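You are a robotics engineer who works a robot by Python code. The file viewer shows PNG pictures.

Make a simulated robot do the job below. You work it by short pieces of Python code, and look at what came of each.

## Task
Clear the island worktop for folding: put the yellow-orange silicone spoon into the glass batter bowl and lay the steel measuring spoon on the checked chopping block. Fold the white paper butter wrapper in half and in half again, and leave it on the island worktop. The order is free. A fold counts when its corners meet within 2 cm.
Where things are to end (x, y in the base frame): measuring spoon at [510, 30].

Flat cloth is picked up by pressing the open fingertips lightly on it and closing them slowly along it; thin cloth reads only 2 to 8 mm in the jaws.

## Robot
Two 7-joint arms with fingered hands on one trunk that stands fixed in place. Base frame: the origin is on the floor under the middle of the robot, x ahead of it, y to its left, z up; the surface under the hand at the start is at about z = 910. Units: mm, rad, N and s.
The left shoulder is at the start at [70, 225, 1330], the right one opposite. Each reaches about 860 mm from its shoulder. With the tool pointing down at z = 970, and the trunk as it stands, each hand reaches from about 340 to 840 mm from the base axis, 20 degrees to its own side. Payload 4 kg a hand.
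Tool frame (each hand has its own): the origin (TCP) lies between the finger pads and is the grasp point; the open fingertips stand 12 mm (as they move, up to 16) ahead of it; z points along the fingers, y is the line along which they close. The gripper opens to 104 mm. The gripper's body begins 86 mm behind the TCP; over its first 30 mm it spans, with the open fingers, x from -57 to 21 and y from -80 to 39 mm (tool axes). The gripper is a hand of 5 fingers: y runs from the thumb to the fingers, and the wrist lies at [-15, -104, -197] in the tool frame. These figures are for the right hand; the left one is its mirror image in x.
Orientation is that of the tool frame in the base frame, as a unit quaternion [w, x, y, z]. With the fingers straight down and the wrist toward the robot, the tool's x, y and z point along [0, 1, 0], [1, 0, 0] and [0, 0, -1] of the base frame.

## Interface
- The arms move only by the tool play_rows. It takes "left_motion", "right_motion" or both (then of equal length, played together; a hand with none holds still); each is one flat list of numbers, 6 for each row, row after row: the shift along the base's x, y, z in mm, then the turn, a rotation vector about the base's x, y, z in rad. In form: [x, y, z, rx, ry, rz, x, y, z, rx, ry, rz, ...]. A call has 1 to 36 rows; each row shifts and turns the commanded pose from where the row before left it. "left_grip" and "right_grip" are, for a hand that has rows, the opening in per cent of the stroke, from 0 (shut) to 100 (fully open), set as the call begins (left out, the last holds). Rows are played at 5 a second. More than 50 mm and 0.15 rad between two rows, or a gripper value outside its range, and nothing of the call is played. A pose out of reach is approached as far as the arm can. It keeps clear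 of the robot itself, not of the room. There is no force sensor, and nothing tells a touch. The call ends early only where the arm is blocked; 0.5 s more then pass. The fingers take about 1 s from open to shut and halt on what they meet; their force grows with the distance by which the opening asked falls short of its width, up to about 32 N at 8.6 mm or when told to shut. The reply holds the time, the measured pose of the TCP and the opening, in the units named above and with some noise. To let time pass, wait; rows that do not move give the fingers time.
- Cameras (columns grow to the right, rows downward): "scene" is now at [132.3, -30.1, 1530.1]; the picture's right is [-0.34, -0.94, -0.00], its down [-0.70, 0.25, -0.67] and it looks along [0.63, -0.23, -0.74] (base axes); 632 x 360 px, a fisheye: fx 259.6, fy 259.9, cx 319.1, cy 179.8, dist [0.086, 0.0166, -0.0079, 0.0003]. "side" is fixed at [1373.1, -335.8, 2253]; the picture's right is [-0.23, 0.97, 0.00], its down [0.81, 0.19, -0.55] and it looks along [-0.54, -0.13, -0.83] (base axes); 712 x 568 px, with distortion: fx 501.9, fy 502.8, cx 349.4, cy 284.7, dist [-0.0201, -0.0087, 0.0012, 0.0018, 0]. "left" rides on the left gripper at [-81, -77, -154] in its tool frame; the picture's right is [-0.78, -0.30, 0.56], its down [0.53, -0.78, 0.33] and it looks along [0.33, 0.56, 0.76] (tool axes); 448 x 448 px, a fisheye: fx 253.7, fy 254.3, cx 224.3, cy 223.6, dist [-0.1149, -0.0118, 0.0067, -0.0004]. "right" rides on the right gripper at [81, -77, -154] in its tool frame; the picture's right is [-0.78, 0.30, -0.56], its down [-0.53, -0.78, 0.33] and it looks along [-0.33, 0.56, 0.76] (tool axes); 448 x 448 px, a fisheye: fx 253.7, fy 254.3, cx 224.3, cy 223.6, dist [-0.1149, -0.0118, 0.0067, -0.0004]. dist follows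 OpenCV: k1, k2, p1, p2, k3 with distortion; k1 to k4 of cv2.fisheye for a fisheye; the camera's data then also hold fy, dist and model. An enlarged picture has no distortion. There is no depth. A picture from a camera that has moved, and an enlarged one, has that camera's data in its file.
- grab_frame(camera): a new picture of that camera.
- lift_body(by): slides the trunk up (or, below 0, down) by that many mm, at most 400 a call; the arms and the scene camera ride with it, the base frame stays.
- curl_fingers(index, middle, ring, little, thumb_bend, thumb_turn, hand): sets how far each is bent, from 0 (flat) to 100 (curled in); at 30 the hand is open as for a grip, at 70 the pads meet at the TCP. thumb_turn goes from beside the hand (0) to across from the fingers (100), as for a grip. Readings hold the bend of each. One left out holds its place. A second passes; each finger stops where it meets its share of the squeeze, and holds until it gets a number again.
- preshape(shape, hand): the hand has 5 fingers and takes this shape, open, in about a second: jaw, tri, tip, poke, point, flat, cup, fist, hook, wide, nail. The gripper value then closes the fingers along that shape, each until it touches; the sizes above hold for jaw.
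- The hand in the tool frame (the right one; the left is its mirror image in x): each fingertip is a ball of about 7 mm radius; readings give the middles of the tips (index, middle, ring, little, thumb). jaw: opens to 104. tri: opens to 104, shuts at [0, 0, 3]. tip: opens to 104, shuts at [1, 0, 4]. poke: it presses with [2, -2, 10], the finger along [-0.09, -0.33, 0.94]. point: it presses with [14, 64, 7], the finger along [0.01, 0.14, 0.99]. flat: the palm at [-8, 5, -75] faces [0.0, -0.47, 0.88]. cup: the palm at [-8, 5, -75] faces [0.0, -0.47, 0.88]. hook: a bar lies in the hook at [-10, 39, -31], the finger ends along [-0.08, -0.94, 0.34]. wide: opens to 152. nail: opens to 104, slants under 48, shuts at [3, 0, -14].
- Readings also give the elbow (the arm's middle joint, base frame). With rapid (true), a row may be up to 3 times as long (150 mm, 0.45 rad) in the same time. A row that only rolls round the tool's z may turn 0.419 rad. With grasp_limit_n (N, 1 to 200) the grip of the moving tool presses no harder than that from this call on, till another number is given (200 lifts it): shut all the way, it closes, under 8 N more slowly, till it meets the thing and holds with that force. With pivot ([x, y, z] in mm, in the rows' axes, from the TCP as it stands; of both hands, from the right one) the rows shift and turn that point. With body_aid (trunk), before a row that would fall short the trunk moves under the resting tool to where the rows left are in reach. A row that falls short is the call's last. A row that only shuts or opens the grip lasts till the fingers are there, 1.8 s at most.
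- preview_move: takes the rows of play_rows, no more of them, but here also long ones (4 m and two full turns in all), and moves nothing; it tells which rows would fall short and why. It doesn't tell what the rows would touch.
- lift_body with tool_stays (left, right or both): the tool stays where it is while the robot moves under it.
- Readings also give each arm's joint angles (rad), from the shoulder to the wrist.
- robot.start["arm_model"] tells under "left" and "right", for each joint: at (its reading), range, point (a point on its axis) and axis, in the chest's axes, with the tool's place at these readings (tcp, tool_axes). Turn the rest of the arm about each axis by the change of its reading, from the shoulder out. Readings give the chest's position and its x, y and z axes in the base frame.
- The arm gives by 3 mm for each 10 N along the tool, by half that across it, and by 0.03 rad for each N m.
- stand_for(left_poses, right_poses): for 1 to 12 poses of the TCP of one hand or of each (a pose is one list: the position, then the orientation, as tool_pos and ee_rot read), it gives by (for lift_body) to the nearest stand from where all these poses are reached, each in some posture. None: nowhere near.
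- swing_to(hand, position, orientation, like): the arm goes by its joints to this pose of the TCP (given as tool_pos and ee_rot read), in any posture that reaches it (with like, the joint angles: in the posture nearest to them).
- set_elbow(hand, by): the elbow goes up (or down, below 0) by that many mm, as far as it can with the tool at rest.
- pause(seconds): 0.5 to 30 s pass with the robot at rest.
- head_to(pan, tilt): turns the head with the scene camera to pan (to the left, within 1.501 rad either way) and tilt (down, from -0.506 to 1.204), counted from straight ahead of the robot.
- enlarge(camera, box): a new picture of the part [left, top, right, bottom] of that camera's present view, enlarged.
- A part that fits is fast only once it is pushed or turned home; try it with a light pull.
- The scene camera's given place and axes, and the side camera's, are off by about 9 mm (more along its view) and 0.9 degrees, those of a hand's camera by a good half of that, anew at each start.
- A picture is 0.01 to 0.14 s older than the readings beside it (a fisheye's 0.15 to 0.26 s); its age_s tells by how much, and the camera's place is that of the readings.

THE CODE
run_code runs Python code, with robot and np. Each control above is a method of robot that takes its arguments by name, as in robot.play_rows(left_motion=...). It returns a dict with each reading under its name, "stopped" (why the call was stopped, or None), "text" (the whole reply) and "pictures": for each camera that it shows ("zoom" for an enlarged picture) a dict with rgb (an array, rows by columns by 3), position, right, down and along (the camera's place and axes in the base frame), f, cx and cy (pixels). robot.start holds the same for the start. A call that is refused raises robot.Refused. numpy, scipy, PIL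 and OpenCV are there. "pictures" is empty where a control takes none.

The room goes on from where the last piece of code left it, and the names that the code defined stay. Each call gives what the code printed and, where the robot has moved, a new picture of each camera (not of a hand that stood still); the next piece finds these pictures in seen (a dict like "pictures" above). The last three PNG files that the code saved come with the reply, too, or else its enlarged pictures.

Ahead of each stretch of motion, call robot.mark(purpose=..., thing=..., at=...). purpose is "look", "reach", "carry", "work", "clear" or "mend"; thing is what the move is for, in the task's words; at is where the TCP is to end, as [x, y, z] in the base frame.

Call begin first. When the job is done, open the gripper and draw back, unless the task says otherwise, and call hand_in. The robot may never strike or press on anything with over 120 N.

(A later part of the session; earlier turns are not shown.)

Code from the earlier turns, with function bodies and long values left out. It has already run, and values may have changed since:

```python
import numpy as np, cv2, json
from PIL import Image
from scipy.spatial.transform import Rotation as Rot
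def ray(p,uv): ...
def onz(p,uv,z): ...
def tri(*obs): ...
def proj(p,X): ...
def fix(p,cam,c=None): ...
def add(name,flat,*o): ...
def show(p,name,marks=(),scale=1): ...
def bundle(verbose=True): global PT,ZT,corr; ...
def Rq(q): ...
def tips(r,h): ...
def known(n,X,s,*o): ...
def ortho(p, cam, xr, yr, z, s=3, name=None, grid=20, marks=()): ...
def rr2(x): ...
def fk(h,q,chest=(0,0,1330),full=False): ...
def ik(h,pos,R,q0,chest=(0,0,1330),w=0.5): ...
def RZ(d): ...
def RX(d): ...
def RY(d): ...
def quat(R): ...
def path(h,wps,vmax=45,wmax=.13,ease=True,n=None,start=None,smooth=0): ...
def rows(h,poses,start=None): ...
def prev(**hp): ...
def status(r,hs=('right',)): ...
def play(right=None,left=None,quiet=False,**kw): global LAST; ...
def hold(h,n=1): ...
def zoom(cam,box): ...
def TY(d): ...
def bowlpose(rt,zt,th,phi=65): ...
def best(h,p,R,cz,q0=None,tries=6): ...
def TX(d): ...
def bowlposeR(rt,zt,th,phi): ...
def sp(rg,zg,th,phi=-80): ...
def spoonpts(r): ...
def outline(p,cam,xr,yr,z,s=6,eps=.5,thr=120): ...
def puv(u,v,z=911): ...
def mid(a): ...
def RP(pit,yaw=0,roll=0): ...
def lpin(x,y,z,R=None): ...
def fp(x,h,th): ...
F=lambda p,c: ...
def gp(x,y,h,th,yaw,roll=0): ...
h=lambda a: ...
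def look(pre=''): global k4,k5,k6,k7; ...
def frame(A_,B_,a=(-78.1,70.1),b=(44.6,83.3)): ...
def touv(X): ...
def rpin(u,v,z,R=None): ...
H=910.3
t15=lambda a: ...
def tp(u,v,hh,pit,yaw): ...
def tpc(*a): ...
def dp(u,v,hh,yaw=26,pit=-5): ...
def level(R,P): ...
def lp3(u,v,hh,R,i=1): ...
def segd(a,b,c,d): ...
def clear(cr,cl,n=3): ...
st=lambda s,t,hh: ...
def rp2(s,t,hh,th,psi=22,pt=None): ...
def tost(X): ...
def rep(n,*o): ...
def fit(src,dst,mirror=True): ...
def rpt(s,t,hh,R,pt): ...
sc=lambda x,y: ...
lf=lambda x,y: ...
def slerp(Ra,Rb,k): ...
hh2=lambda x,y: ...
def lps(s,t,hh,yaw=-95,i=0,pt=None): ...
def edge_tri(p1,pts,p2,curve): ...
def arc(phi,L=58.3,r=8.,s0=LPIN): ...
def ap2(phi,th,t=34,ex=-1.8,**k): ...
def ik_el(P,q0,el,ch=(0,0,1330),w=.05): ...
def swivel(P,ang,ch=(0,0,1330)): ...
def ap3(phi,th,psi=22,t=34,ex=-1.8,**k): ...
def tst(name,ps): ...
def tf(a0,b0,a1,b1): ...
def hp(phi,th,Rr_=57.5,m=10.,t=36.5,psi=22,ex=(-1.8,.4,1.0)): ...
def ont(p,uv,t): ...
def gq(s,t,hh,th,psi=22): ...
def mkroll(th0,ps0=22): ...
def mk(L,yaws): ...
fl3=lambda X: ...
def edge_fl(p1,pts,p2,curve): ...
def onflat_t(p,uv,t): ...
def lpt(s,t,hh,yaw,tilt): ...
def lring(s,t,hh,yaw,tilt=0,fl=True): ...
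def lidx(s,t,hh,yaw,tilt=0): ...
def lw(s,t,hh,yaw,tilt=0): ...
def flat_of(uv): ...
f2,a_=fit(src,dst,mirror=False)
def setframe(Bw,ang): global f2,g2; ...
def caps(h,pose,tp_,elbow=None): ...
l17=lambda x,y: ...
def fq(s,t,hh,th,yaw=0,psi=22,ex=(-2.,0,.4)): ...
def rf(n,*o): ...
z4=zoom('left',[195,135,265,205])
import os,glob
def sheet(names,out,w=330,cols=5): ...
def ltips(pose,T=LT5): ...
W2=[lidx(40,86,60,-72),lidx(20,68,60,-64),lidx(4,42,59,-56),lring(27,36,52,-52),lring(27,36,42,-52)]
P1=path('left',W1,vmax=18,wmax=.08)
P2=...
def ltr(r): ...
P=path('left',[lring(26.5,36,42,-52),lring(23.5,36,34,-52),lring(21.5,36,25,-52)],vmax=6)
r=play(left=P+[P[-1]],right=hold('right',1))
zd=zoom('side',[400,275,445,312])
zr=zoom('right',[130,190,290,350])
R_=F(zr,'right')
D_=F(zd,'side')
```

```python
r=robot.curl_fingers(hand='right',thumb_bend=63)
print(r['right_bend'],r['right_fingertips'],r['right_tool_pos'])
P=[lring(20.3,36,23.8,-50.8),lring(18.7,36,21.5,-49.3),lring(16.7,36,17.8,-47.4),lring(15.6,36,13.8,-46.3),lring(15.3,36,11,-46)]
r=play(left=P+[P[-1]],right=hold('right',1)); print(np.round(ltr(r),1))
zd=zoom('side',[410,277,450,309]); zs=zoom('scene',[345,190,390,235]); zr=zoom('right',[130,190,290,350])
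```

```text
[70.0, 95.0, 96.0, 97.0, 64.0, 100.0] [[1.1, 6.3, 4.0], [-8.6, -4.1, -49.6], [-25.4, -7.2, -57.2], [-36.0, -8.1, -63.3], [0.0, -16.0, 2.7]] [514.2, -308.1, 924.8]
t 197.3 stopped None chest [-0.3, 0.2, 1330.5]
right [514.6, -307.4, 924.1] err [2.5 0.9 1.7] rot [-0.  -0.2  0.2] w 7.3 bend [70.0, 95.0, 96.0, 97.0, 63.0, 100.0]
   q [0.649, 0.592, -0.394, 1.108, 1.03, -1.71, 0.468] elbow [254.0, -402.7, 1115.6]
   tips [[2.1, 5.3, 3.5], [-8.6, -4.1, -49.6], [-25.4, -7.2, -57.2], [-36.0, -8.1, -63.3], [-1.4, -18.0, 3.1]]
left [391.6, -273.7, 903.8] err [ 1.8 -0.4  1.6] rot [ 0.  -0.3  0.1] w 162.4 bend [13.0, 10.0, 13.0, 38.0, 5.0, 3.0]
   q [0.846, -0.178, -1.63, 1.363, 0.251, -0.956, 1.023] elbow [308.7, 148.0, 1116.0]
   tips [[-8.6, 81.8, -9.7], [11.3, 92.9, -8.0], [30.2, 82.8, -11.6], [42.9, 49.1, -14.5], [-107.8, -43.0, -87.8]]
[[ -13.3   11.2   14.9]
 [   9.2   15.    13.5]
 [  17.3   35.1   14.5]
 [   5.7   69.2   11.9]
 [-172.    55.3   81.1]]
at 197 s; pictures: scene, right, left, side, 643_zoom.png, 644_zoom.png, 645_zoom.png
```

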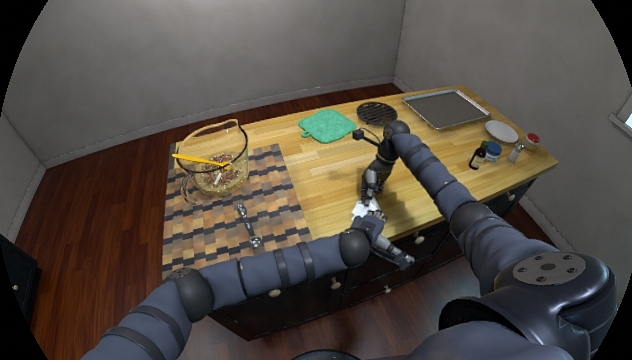

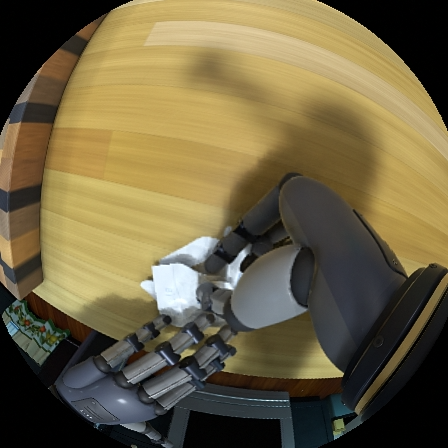

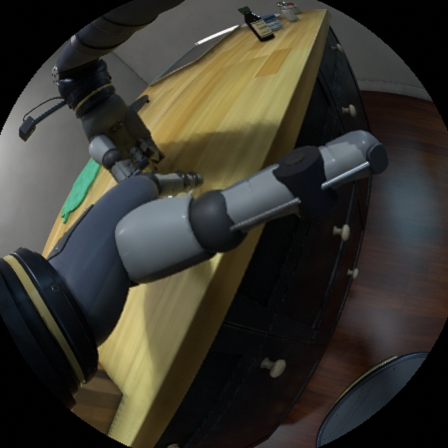

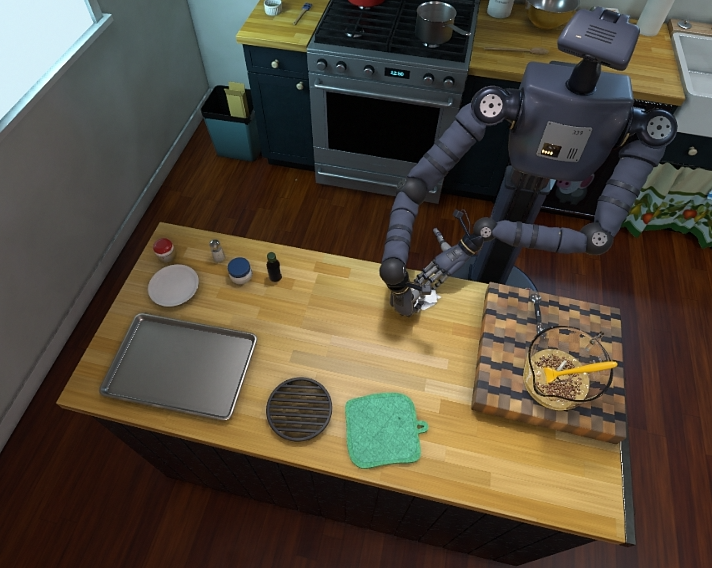

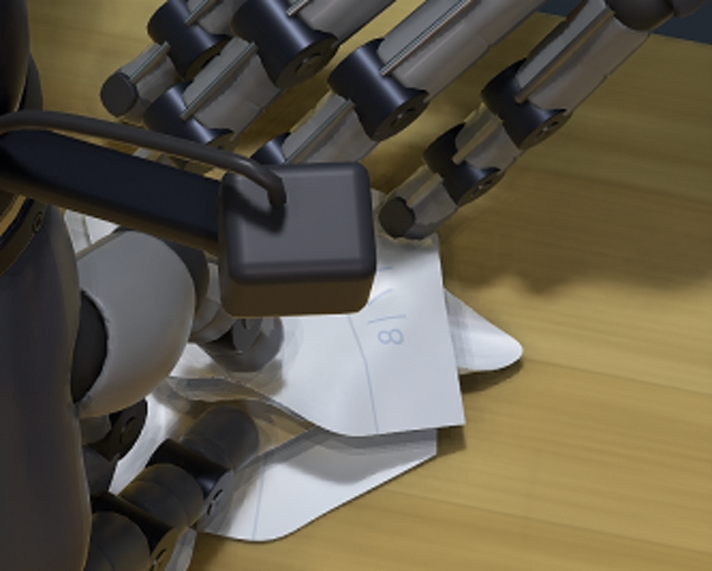

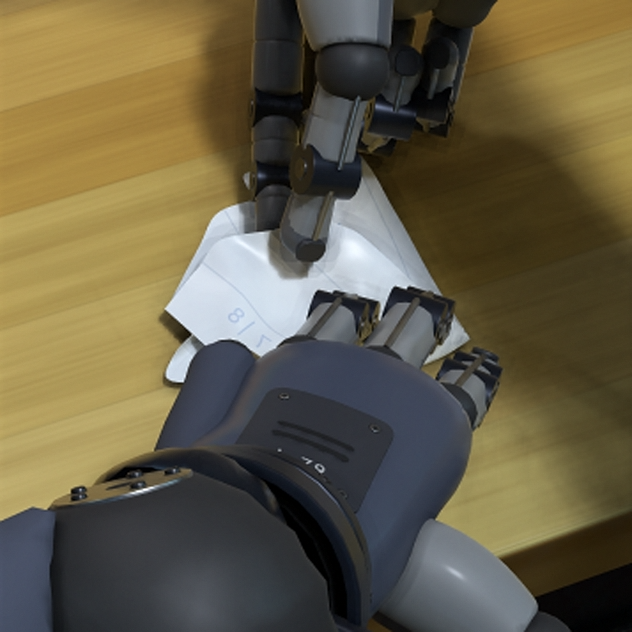

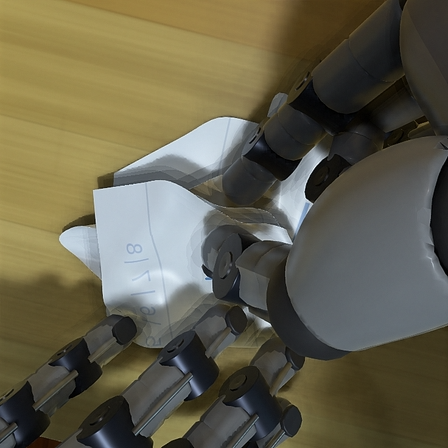

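```python
R_=F(zr,'right'); D_=F(zd,'side'); S=F(zs,'scene')
rf('A',(D_,(465,425)),(R_,(93,189)),(S,(164,308)))
rf('B',(D_,(436,456)),(R_,(113,173)))
rf('tip',(D_,(522,352)),(R_,(59,237)))
rf('round',(D_,(265,541)),(R_,(222,116)))
print('closed hinge',[fl3(onz(S,(470,343),H+h)) for h in(2,6,10)])
print('rear 5',[fl3(onz(R_,(152,349),H+h)) for h in(2,6,10)])
print('rear mid',[fl3(onz(R_,(245,347),H+h)) for h in(2,6,10)])
print('open rear',[fl3(onz(D_,(438,236),H+h)) for h in(2,6,10)])
z1=zoom('side',[428,280,446,298]); z2=zoom('right',[155,290,215,350]); z3=zoom('right',[140,235,200,295])
```

```text
A flat [51.8 83.2  6.6] world [66.4 86.1  6.6] [0.5 0.7 0.5]
B flat [56.9 78.5  2.2] world [71.9 81.9  2.2] [0.8 0.8]
tip flat [32.9 93.6  7.1] world [46.7 94.9  7.1] [0.3 0.3]
round flat [81.2 45.6 -0.5] world [98.9 51.1 -0.5] [0.6 0.6]
closed hinge [array([ 1.5, -0.7,  2. ]), array([-0.6,  1.5,  6. ]), array([-2.6,  3.7, 10. ])]
rear 5 [array([-8.6, 59. ,  2. ]), array([-5.3, 58.4,  6. ]), array([-2. , 57.7, 10. ])]
rear mid [array([-1.1, 26.3,  2. ]), array([ 2. , 26.4,  6. ]), array([ 5.2, 26.5, 10. ])]
open rear [array([ 3.9, 75.7,  2. ]), array([ 6.5, 75.2,  6. ]), array([ 9.2, 74.8, 10. ])]
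at 197 s; pictures: 647_zoom.png, 648_zoom.png, 649_zoom.png
```

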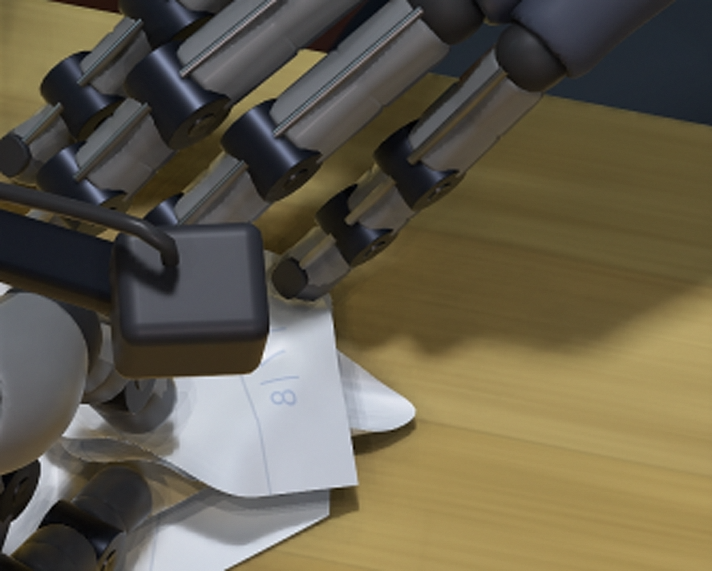

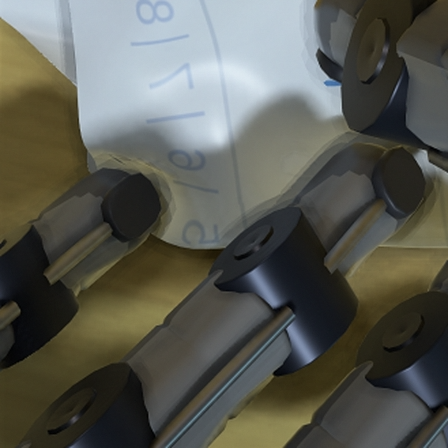

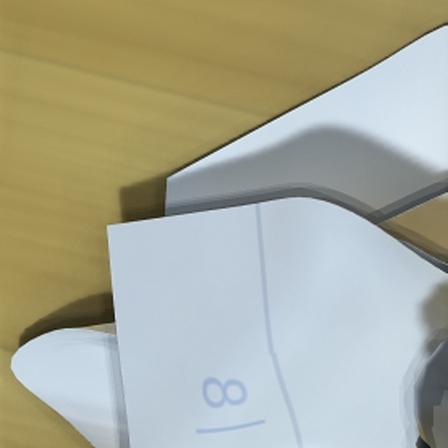

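```python
def flX(s,t,h): x=f2((s,t)); return st(x[0],x[1],h)
Z4=F(z4,'left')
tipo=flX(42.4,93,21.2); Ao=flX(60.1,76.1,12)
for h in (0,4,8,12,16,20):
    X=onz(Z4,(140,262),H+h); print(h,np.round(fl3(X),1),'to tip',round(np.linalg.norm(X-tipo),1),'to A',round(np.linalg.norm(X-Ao),1))
print(proj(Z4,tipo),proj(Z4,Ao))
print('C side',proj(D_,flX(60,66,5)),'C right',proj(R_,flX(60,66,5)))
rf('toproundc',(D_,(350,437)),(R_,(165,180)))
z1=zoom('side',[418,293,438,309]); z2=zoom('right',[170,235,230,295])
im=Image.open('pics/050_zoom.png'); im.save('a.png')
```

```text
0 [56.5 50.7  0. ] to tip 49.4 to A 28.4
4 [55.3 56.3  4. ] to tip 42.5 to A 21.9
8 [54.2 62.   8. ] to tip 35.7 to A 15.8
12 [53.1 67.6 12. ] to tip 29.1 to A 11.0
16 [52.  73.2 16. ] to tip 22.6 to A 9.5
20 [50.9 78.8 20. ] to tip 16.5 to A 12.5
[[220.4 275.6]] [[116.8 329.6]]
C side [[378.5 451. ]] C right [[150.8 172.4]]
toproundc flat [61.1 59.7 11. ] world [77.7 63.5 11. ] [0.3 0.3]
at 197 s; pictures: a.png
```

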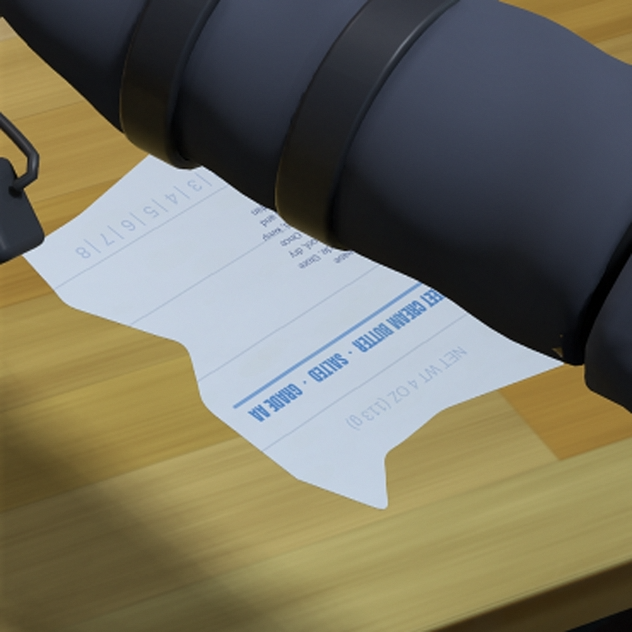

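View /workdir/runs/start0/pics/590_zoom.png

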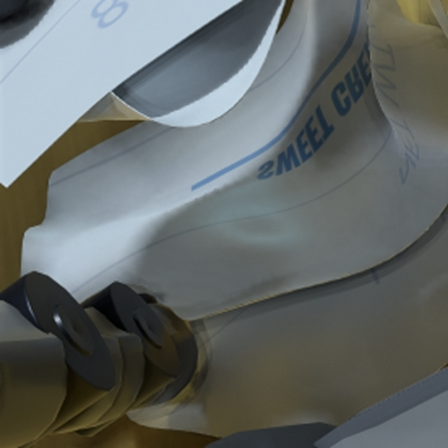

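```python
show(z1,'a.png'); show(z2,'b.png')
for uv in [(225,170),(190,187)]: print([np.round(fl3(onz(R_,uv,H+h)),1) for h in(1,5,9)])
for uv in [(250,455),(310,428)]: print([np.round(fl3(onz(D_,uv,H+h)),1) for h in(1,5,9)])
sheet(['564_zoom','566_zoom','579_zoom','581_zoom','541_zoom','516_zoom'],'c.png',w=560,cols=3)
```

```text
[array([63.5, 42.6,  1. ]), array([65.2, 42.2,  5. ]), array([66.9, 41.9,  9. ])]
[array([55.4, 53.3,  1. ]), array([57.2, 52.7,  5. ]), array([59.1, 52.2,  9. ])]
[array([62.2, 40.5,  1. ]), array([64.7, 40.2,  5. ]), array([67.3, 39.8,  9. ])]
[array([54. , 52.3,  1. ]), array([56.6, 51.9,  5. ]), array([59. , 51.6,  9. ])]
at 197 s; pictures: a.png, b.png, c.png
```

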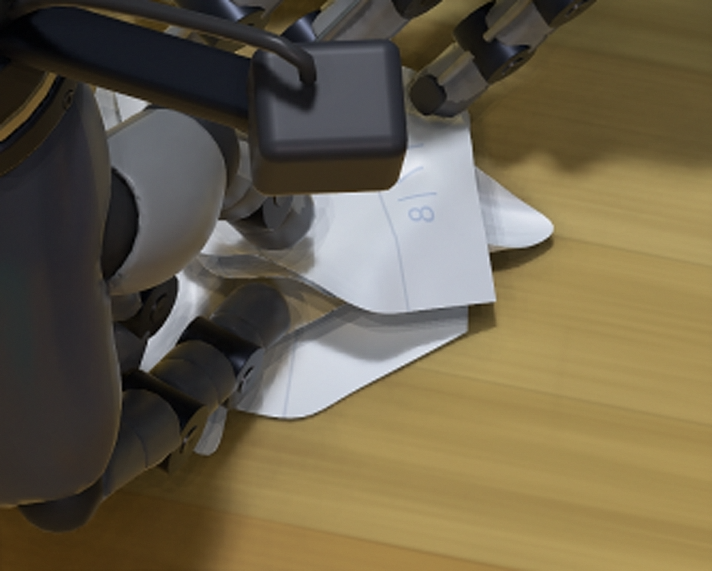

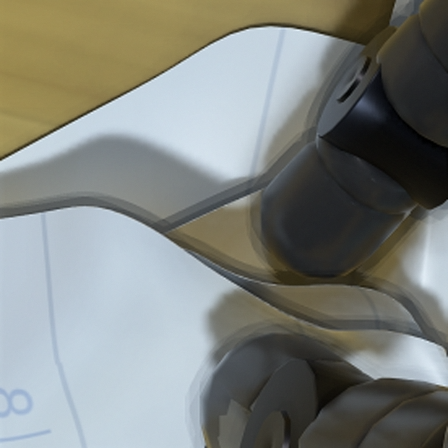

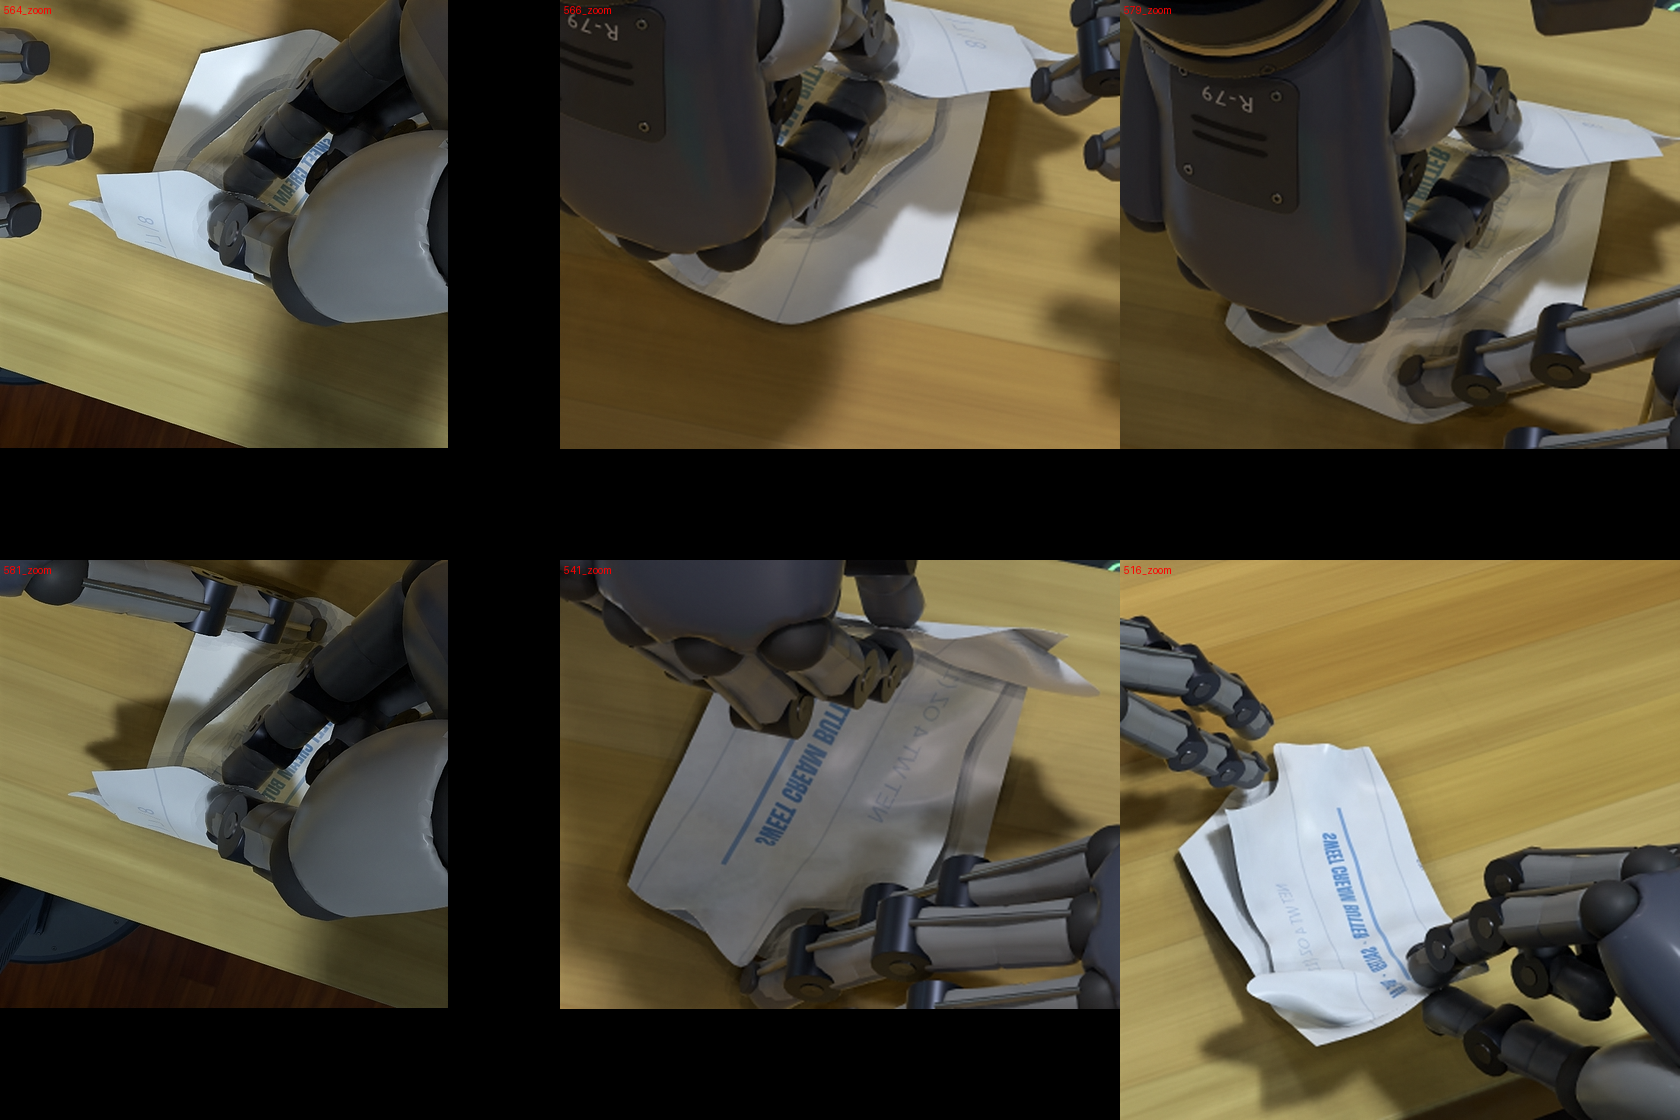

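```python
im=Image.open('pics/575_zoom.png'); print(im.info)
sheet(['570_zoom','571_zoom','572_zoom','573_zoom','575_zoom','580_zoom','561_zoom','563_zoom','557_zoom'],'c.png',w=632,cols=3)
```

```text
{}
at 197 s; pictures: c.png
```

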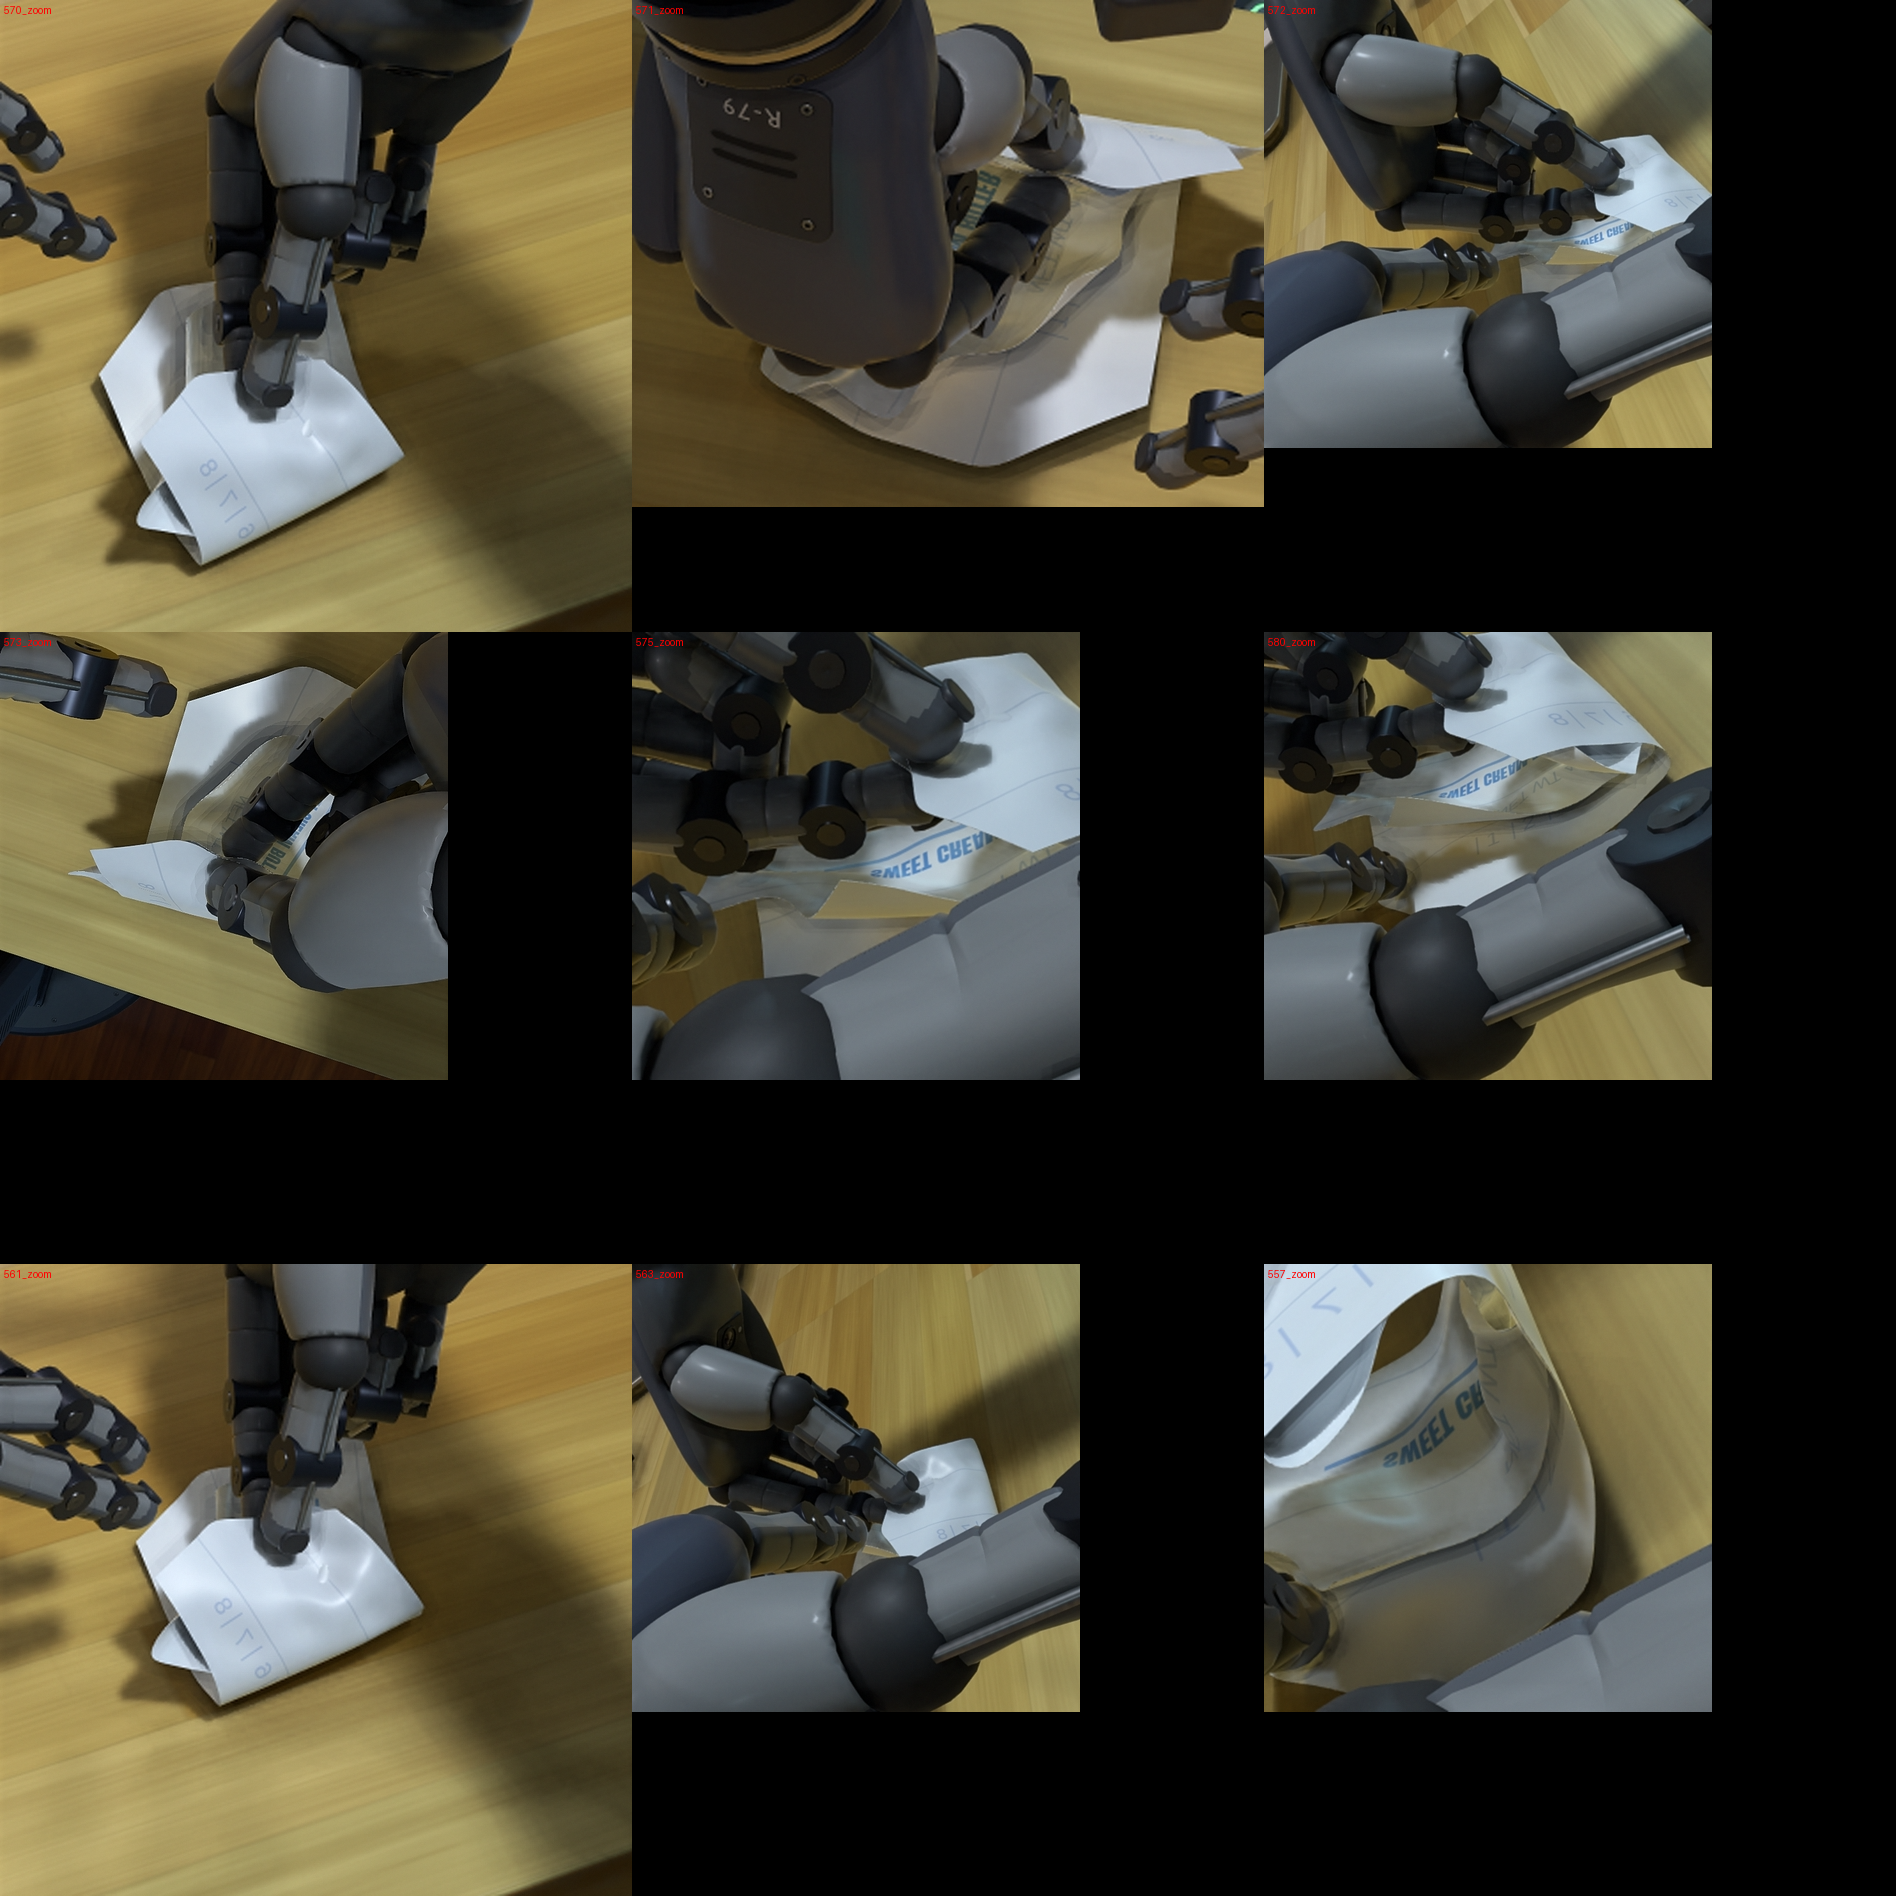

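```python
print([f for f in sorted(os.listdir('pics')) if not f.endswith('.png')][-20:])
b=open('pics/575_zoom.png','rb').read(); print(len(b), b[:200], b[-600:])
print(open('now.json').read()[:1500])
im=Image.open('pics/575_zoom.png'); im.load(); print(im.info)
```

```text
['636_zoom.json', '637_left.json', '637_right.json', '637_scene.json', '637_side.json', '638_zoom.json', '639_zoom.json', '640_zoom.json', '643_zoom.json', '644_zoom.json', '645_zoom.json', '646_left.json', '646_right.json', '646_scene.json', '646_side.json', '647_zoom.json', '648_zoom.json', '649_zoom.json', '650_zoom.json', '651_zoom.json']
236474 b'\x89PNG\r\n\x1a\n\x00\x00\x00\rIHDR\x00\x00\x01\xc0\x00\x00\x01\xc0\x08\x02\x00\x00\x00\xbaG/$\x00\x01\x00\x00IDATx^\\\xfd\xd7\x97gGv\xa5\t\x86k\x11\n\x01\x95Z2\x05Y\xec\xee\xea\xb5f\xd6\xfc\xff/\xf34\x0f=\xd5U,&YL-\x81\x84\n\xe1Z\xcd\xde\xdfw\xeczp\x1c\x80\xc3\xfd\xe7\xf7\x9a8b\x1fa\xc7\xccvNN\x9f><yx\xf2\xe4\xe1!\xdf\xf2\xbf\xfb\x87\x9d\x9d\xfe\xb0\xb3\xbb{\x7f\xff\xb0\xbb\xb3s\xffp\x9f\x0f^\xbex\xf1\xf1G\x1f\xe6\x93\xb3\xf3\xb3\xcb\xcb\xcb\xdb\xdb\xdb\x87\x87\xfb|=<\xec\x1c\x9f<}\xfa\xec\xc5\xc3\xce\x93\xfez\x7f\xf7pw\x9ffnoovww\xf7\xf6\xf7\x0f\x0f\x8f\xf6\xf6\xf6\x1e' b'\xd3)\xc5\x84V\xd4C\xb4J\xa0\xdf\x82\xedG;\xe7M~\xa5\xe5E=\xc0\x19\t)\xeb\xad\xf6p3\xfe\xe7\xb0}~5\xec\xb4\xd0iSrf\xb1=oZ\xbe\x9c`\xf3M\xf0\xf0\xbbw\xef3A\x94\x0c\x9dM\xd8#\xdd\xbb>\x96(\x909\xe0\xf96\xd7\xe5\xf2\xd7o\x93\xb8\xbfym4Z\x9d\x9b\xe3\x1d\x1e\xe7\\\xb1\xafY\xc4\xf9\xf8\xa0\xe5\xcb\x9f\xfeo\x02\x7f\xbckiV34\x8f\xc4wD\xa0Y\xcdk\xa6\xa3G\x8d\xa2\xe7\x87J\x1a&,2"z\xc1\xeb\xe6-\xd7\xca\xd6\x14\xef\xb8\x9c\xca\x9a\xd1MV\x0e\xc6\x07V\xce\xba\x9eM\xb4\x04-eu\x03d\x9aY\xeb\x06bM^\x96\x14\xaa\xb5\x8c\x95\xb5\x1a\xe7\xc6\xae\xaaQ\xcc\x17\n\xd0\x1f\xe8\xa9u\xd1Xh\xa6,\xd5\x01\x9d\xb5T\x1e\xce\xd4"\xba\xe6\xd3-\x86&\x89\xe2\x8f\xaav\xa5f\x8d\xa9\xd3\xf3\xfc\xdc\xf3\xf1:\xe3\x8d}igQ\xb2\x0c"\xed\x0c\x85pF5\x06#Z\'\xcb\xc5h\xd9\xde\xc9D\xcd\xda\xb24\x84\x13\xae\xc1bc\xdf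,\xd72\xeb\x89\x19\xcc\x84Ld\x12\x03\xebJ#r\xdb\xa1y\x94\x08\x0bL\x8f\xa4\xf3\x18\xe7fyr97\xe6"\xa1\x96mZ\x81\xb4T\x12\xa685\xb5\xfc\xc9\x8a\xb4a\xb1\xab\xf5\xf4\xf989\xd4\xce\xb4\xac\xb7\x10\xdf\x82\x17\x85\x80\x02J\x04O\x1dME*f!w\x1ec\xa5\x82TY2\x9f\x82\xe5e@\xfa\'\xf5f\xfd\xd4\x0c\xad\x1bNz_\xab<\x04\x80\xf5\n\x8bnt\x07\x14RS\x863 \x8bF\x0ff\x82YF\xe2\xe2\xbb[u-\xc6\x85\xd8x\x90\xceYy=J\xb9J\xdc\xfa\x8f^I\x157\xa1\xae?p\xbcd9\xd7}\x00\x97\x12\x07U\xb7\xbcQrul\x94"u\xe6ho(Z\xef\xe8\xb0v\xcb\xac\xeaB\xaf}\xf4\xb4\x14\xa0r\xee\xe2:`\xadlP\x19N(p\xcaHr\xd1r\x9a\x82\x10 \x82\x0b\xf2!\xbd\x07\xbd\xf2\x9e\xc8\xa6\xd5-\xe2;\x93\xa1\x02\xae\x90\n\x89\x8b\xc0\x84\x9f\x00(\x9c=f\xce \x83$@)n4z\xfb\xfdL\x0f\xfd\xf4\xd3w\xdf}\xdfl~jS\x04\xf2<\xa3\xad\xcb\x92\xe6\x9fA\xcbA\xcc\xc9\xed\xbf{?!j\n\x9d\x99:\x02>5\xd8\xc1\xe9\xc79\xd8a\xfe\xbb\x7f\xf8\xff\x01:\xbf\xa0\x90\xf5\xc7\x10\xec\x00\x00\x00\x00IEND\xaeB`\x82'
{"scene": "pics/646_scene", "right": "pics/646_right", "left": "pics/646_left", "side": "pics/646_side"}
{}
at 197 s; pictures: none, as the robot has not moved
```

```python
import json
def old(n,cam):
    d=json.load(open('pics/%s.json'%n)); d={k:(np.array(v) if isinstance(v,list) else v) for k,v in d.items()}
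    d['rgb']=np.array(Image.open('pics/%s.png'%n).convert('RGB')); return F(d,cam)
print(open('pics/571_zoom.json').read())
o_s=old('571_zoom','side'); o_r=old('573_zoom','right'); o_l=old('575_zoom','left'); o_c=old('570_zoom','scene')
k=712/632
Bo=rep('B',(o_s,((1148-632)*k,404*k)),(o_r,(188,700-632)),(o_c,(99,377)))
Ro=rep('round',(o_s,((985-632)*k,466*k)),(o_r,(305,667-632)))
Co=rep('C',(o_s,((1003-632)*k,352*k)),(o_r,(272,737-632)),(o_l,(838-632,879-632)))
Co=rep('C',(o_s,((1003-632)*k,352*k)),(o_l,(838-632,879-632)))
sheet(['516_zoom','519_zoom','523_zoom','525_zoom','413_zoom','417_zoom','418_zoom','412_zoom','462_zoom'],'c.png',w=632,cols=3)
```

```text
{"position": [1373.1, -335.8, 2253.0], "right": [-0.2266, 0.974, 0.0], "down": [0.8106, 0.1886, -0.5543], "along": [-0.5399, -0.1256, -0.8323], "f": 7705.6, "cx": -766.0, "cy": 150.6, "age_s": 0.071}
B [ 510.3 -257.7  917.8] sth [76.3 87.3  7.5] [0.2, 0.6, 0.5]
round [ 533.9 -291.5  915.5] sth [99.9 53.5  5.2] [0.1, 0.1]
C [ 508.9 -292.   932.9] sth [74.9 53.  22.6] [4.1, 4.2, 6.7]
C [ 507.9 -295.   931.5] sth [73.9 50.  21.2] [4.9, 4.9]
at 197 s; pictures: c.png
```

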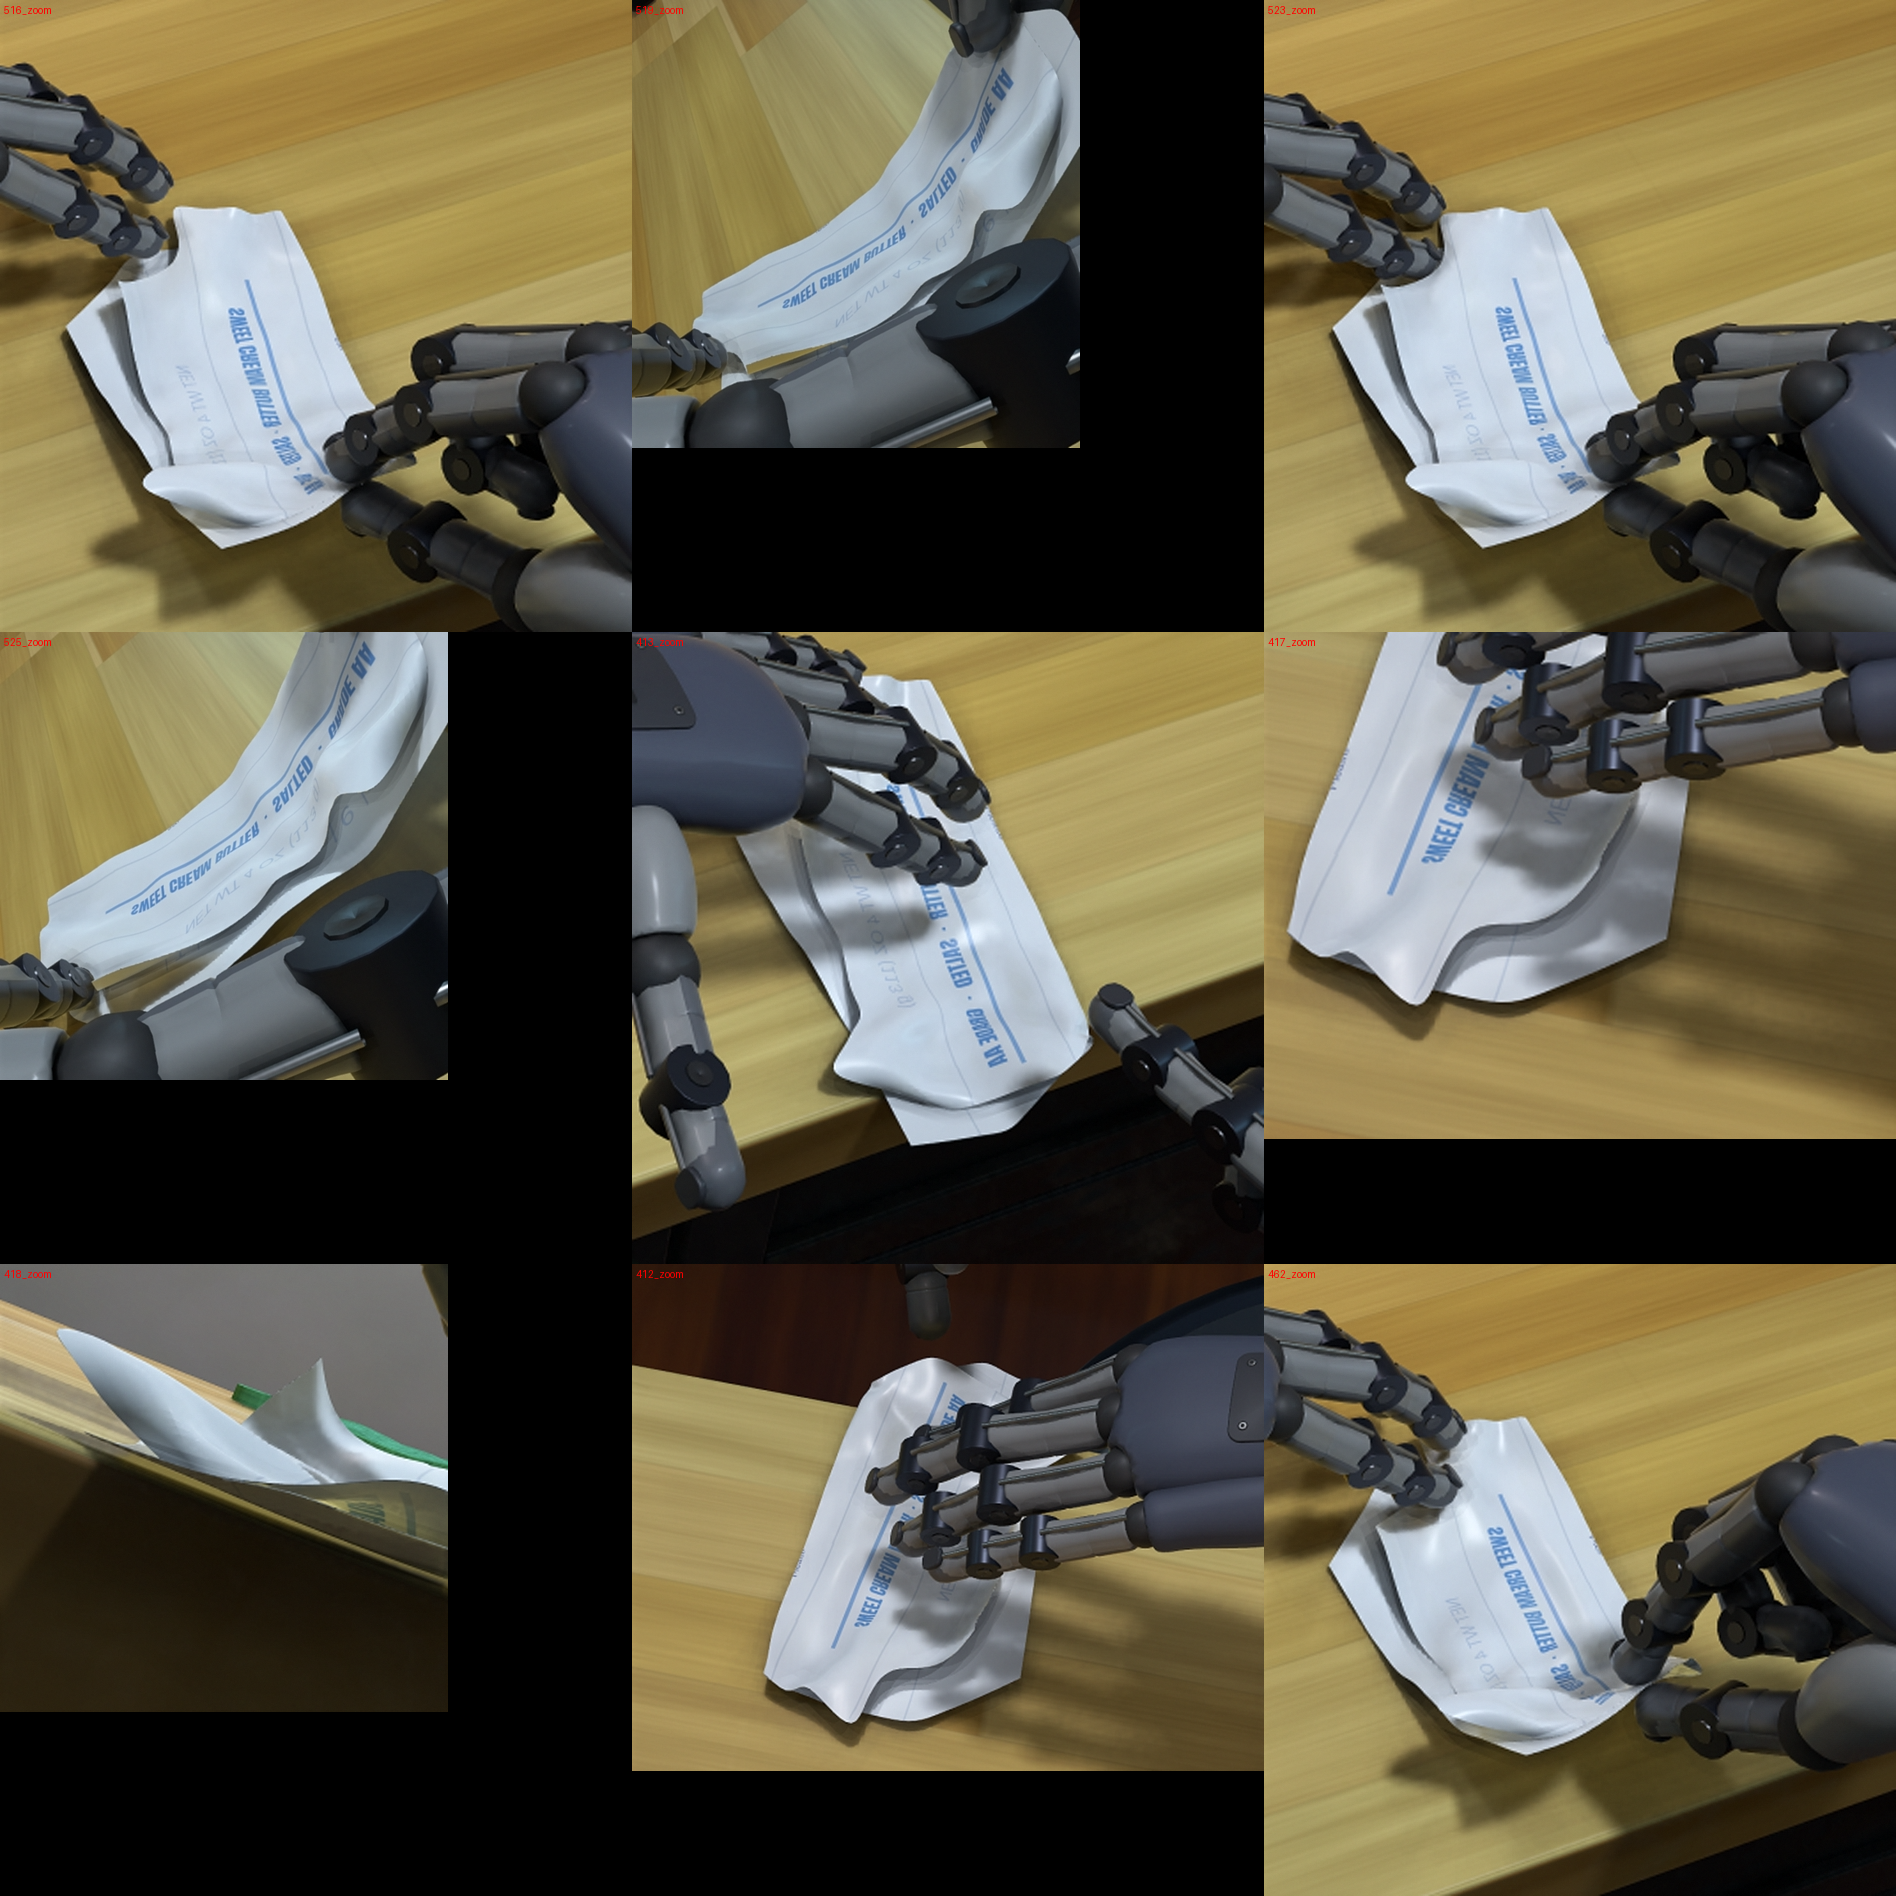

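```python
def edge2(p1,px,p2,curve):
    cv_=np.array(curve,float); cv_=np.concatenate([np.linspace(cv_[i],cv_[i+1],15) for i in range(len(cv_)-1)])
    o=[tri((p1,px),(p2,tuple(q))) for q in cv_]; i=int(np.argmin([e[1][0] for e in o])); print(px,cv_[i].round(),np.round(tost(o[i][0]),1),o[i][1]); return o[i][0]
curve=[((x-632)*k,y*k) for x,y in [(1130,200),(1120,258),(1075,295),(1035,335),(1003,352),(950,357)]]
Co=edge2(o_l,(206,247),o_s,curve)
Co2=edge2(o_l,(206,247),o_r,[(183,840-632),(190,805-632),(235,770-632),(272,737-632),(300,733-632)])
u=(Ro-Bo)[:2]; a=np.arctan2(u[1],u[0])-np.arctan2(43.7-79.8,82.6-57.3); print(np.degrees(a))
Rm=np.array([[np.cos(a),np.sin(a)],[-np.sin(a),np.cos(a)]])
for X in(Co,Co2): print(Rm@(X-Bo)[:2]+[57.3,79.8],X[2]-H)
# 516/519
c1=old('516_zoom','scene'); c2=old('519_zoom','left'); c3=old('517_zoom','right')
show(c3,'a.png',scale=2); show(c2,'b.png',scale=2)
```

```text
(206, 247) [535. 303.] [64.9 71.3 41.6] [0.0, 0.0]
(206, 247) [235. 138.] [66.4 64.4 36.4] [0.0, 0.0]
-0.09719088508271073
[45.9 63.8] 41.63330668965352
[47.5 56.8] 36.361817379053264
at 197 s; pictures: a.png, b.png
```

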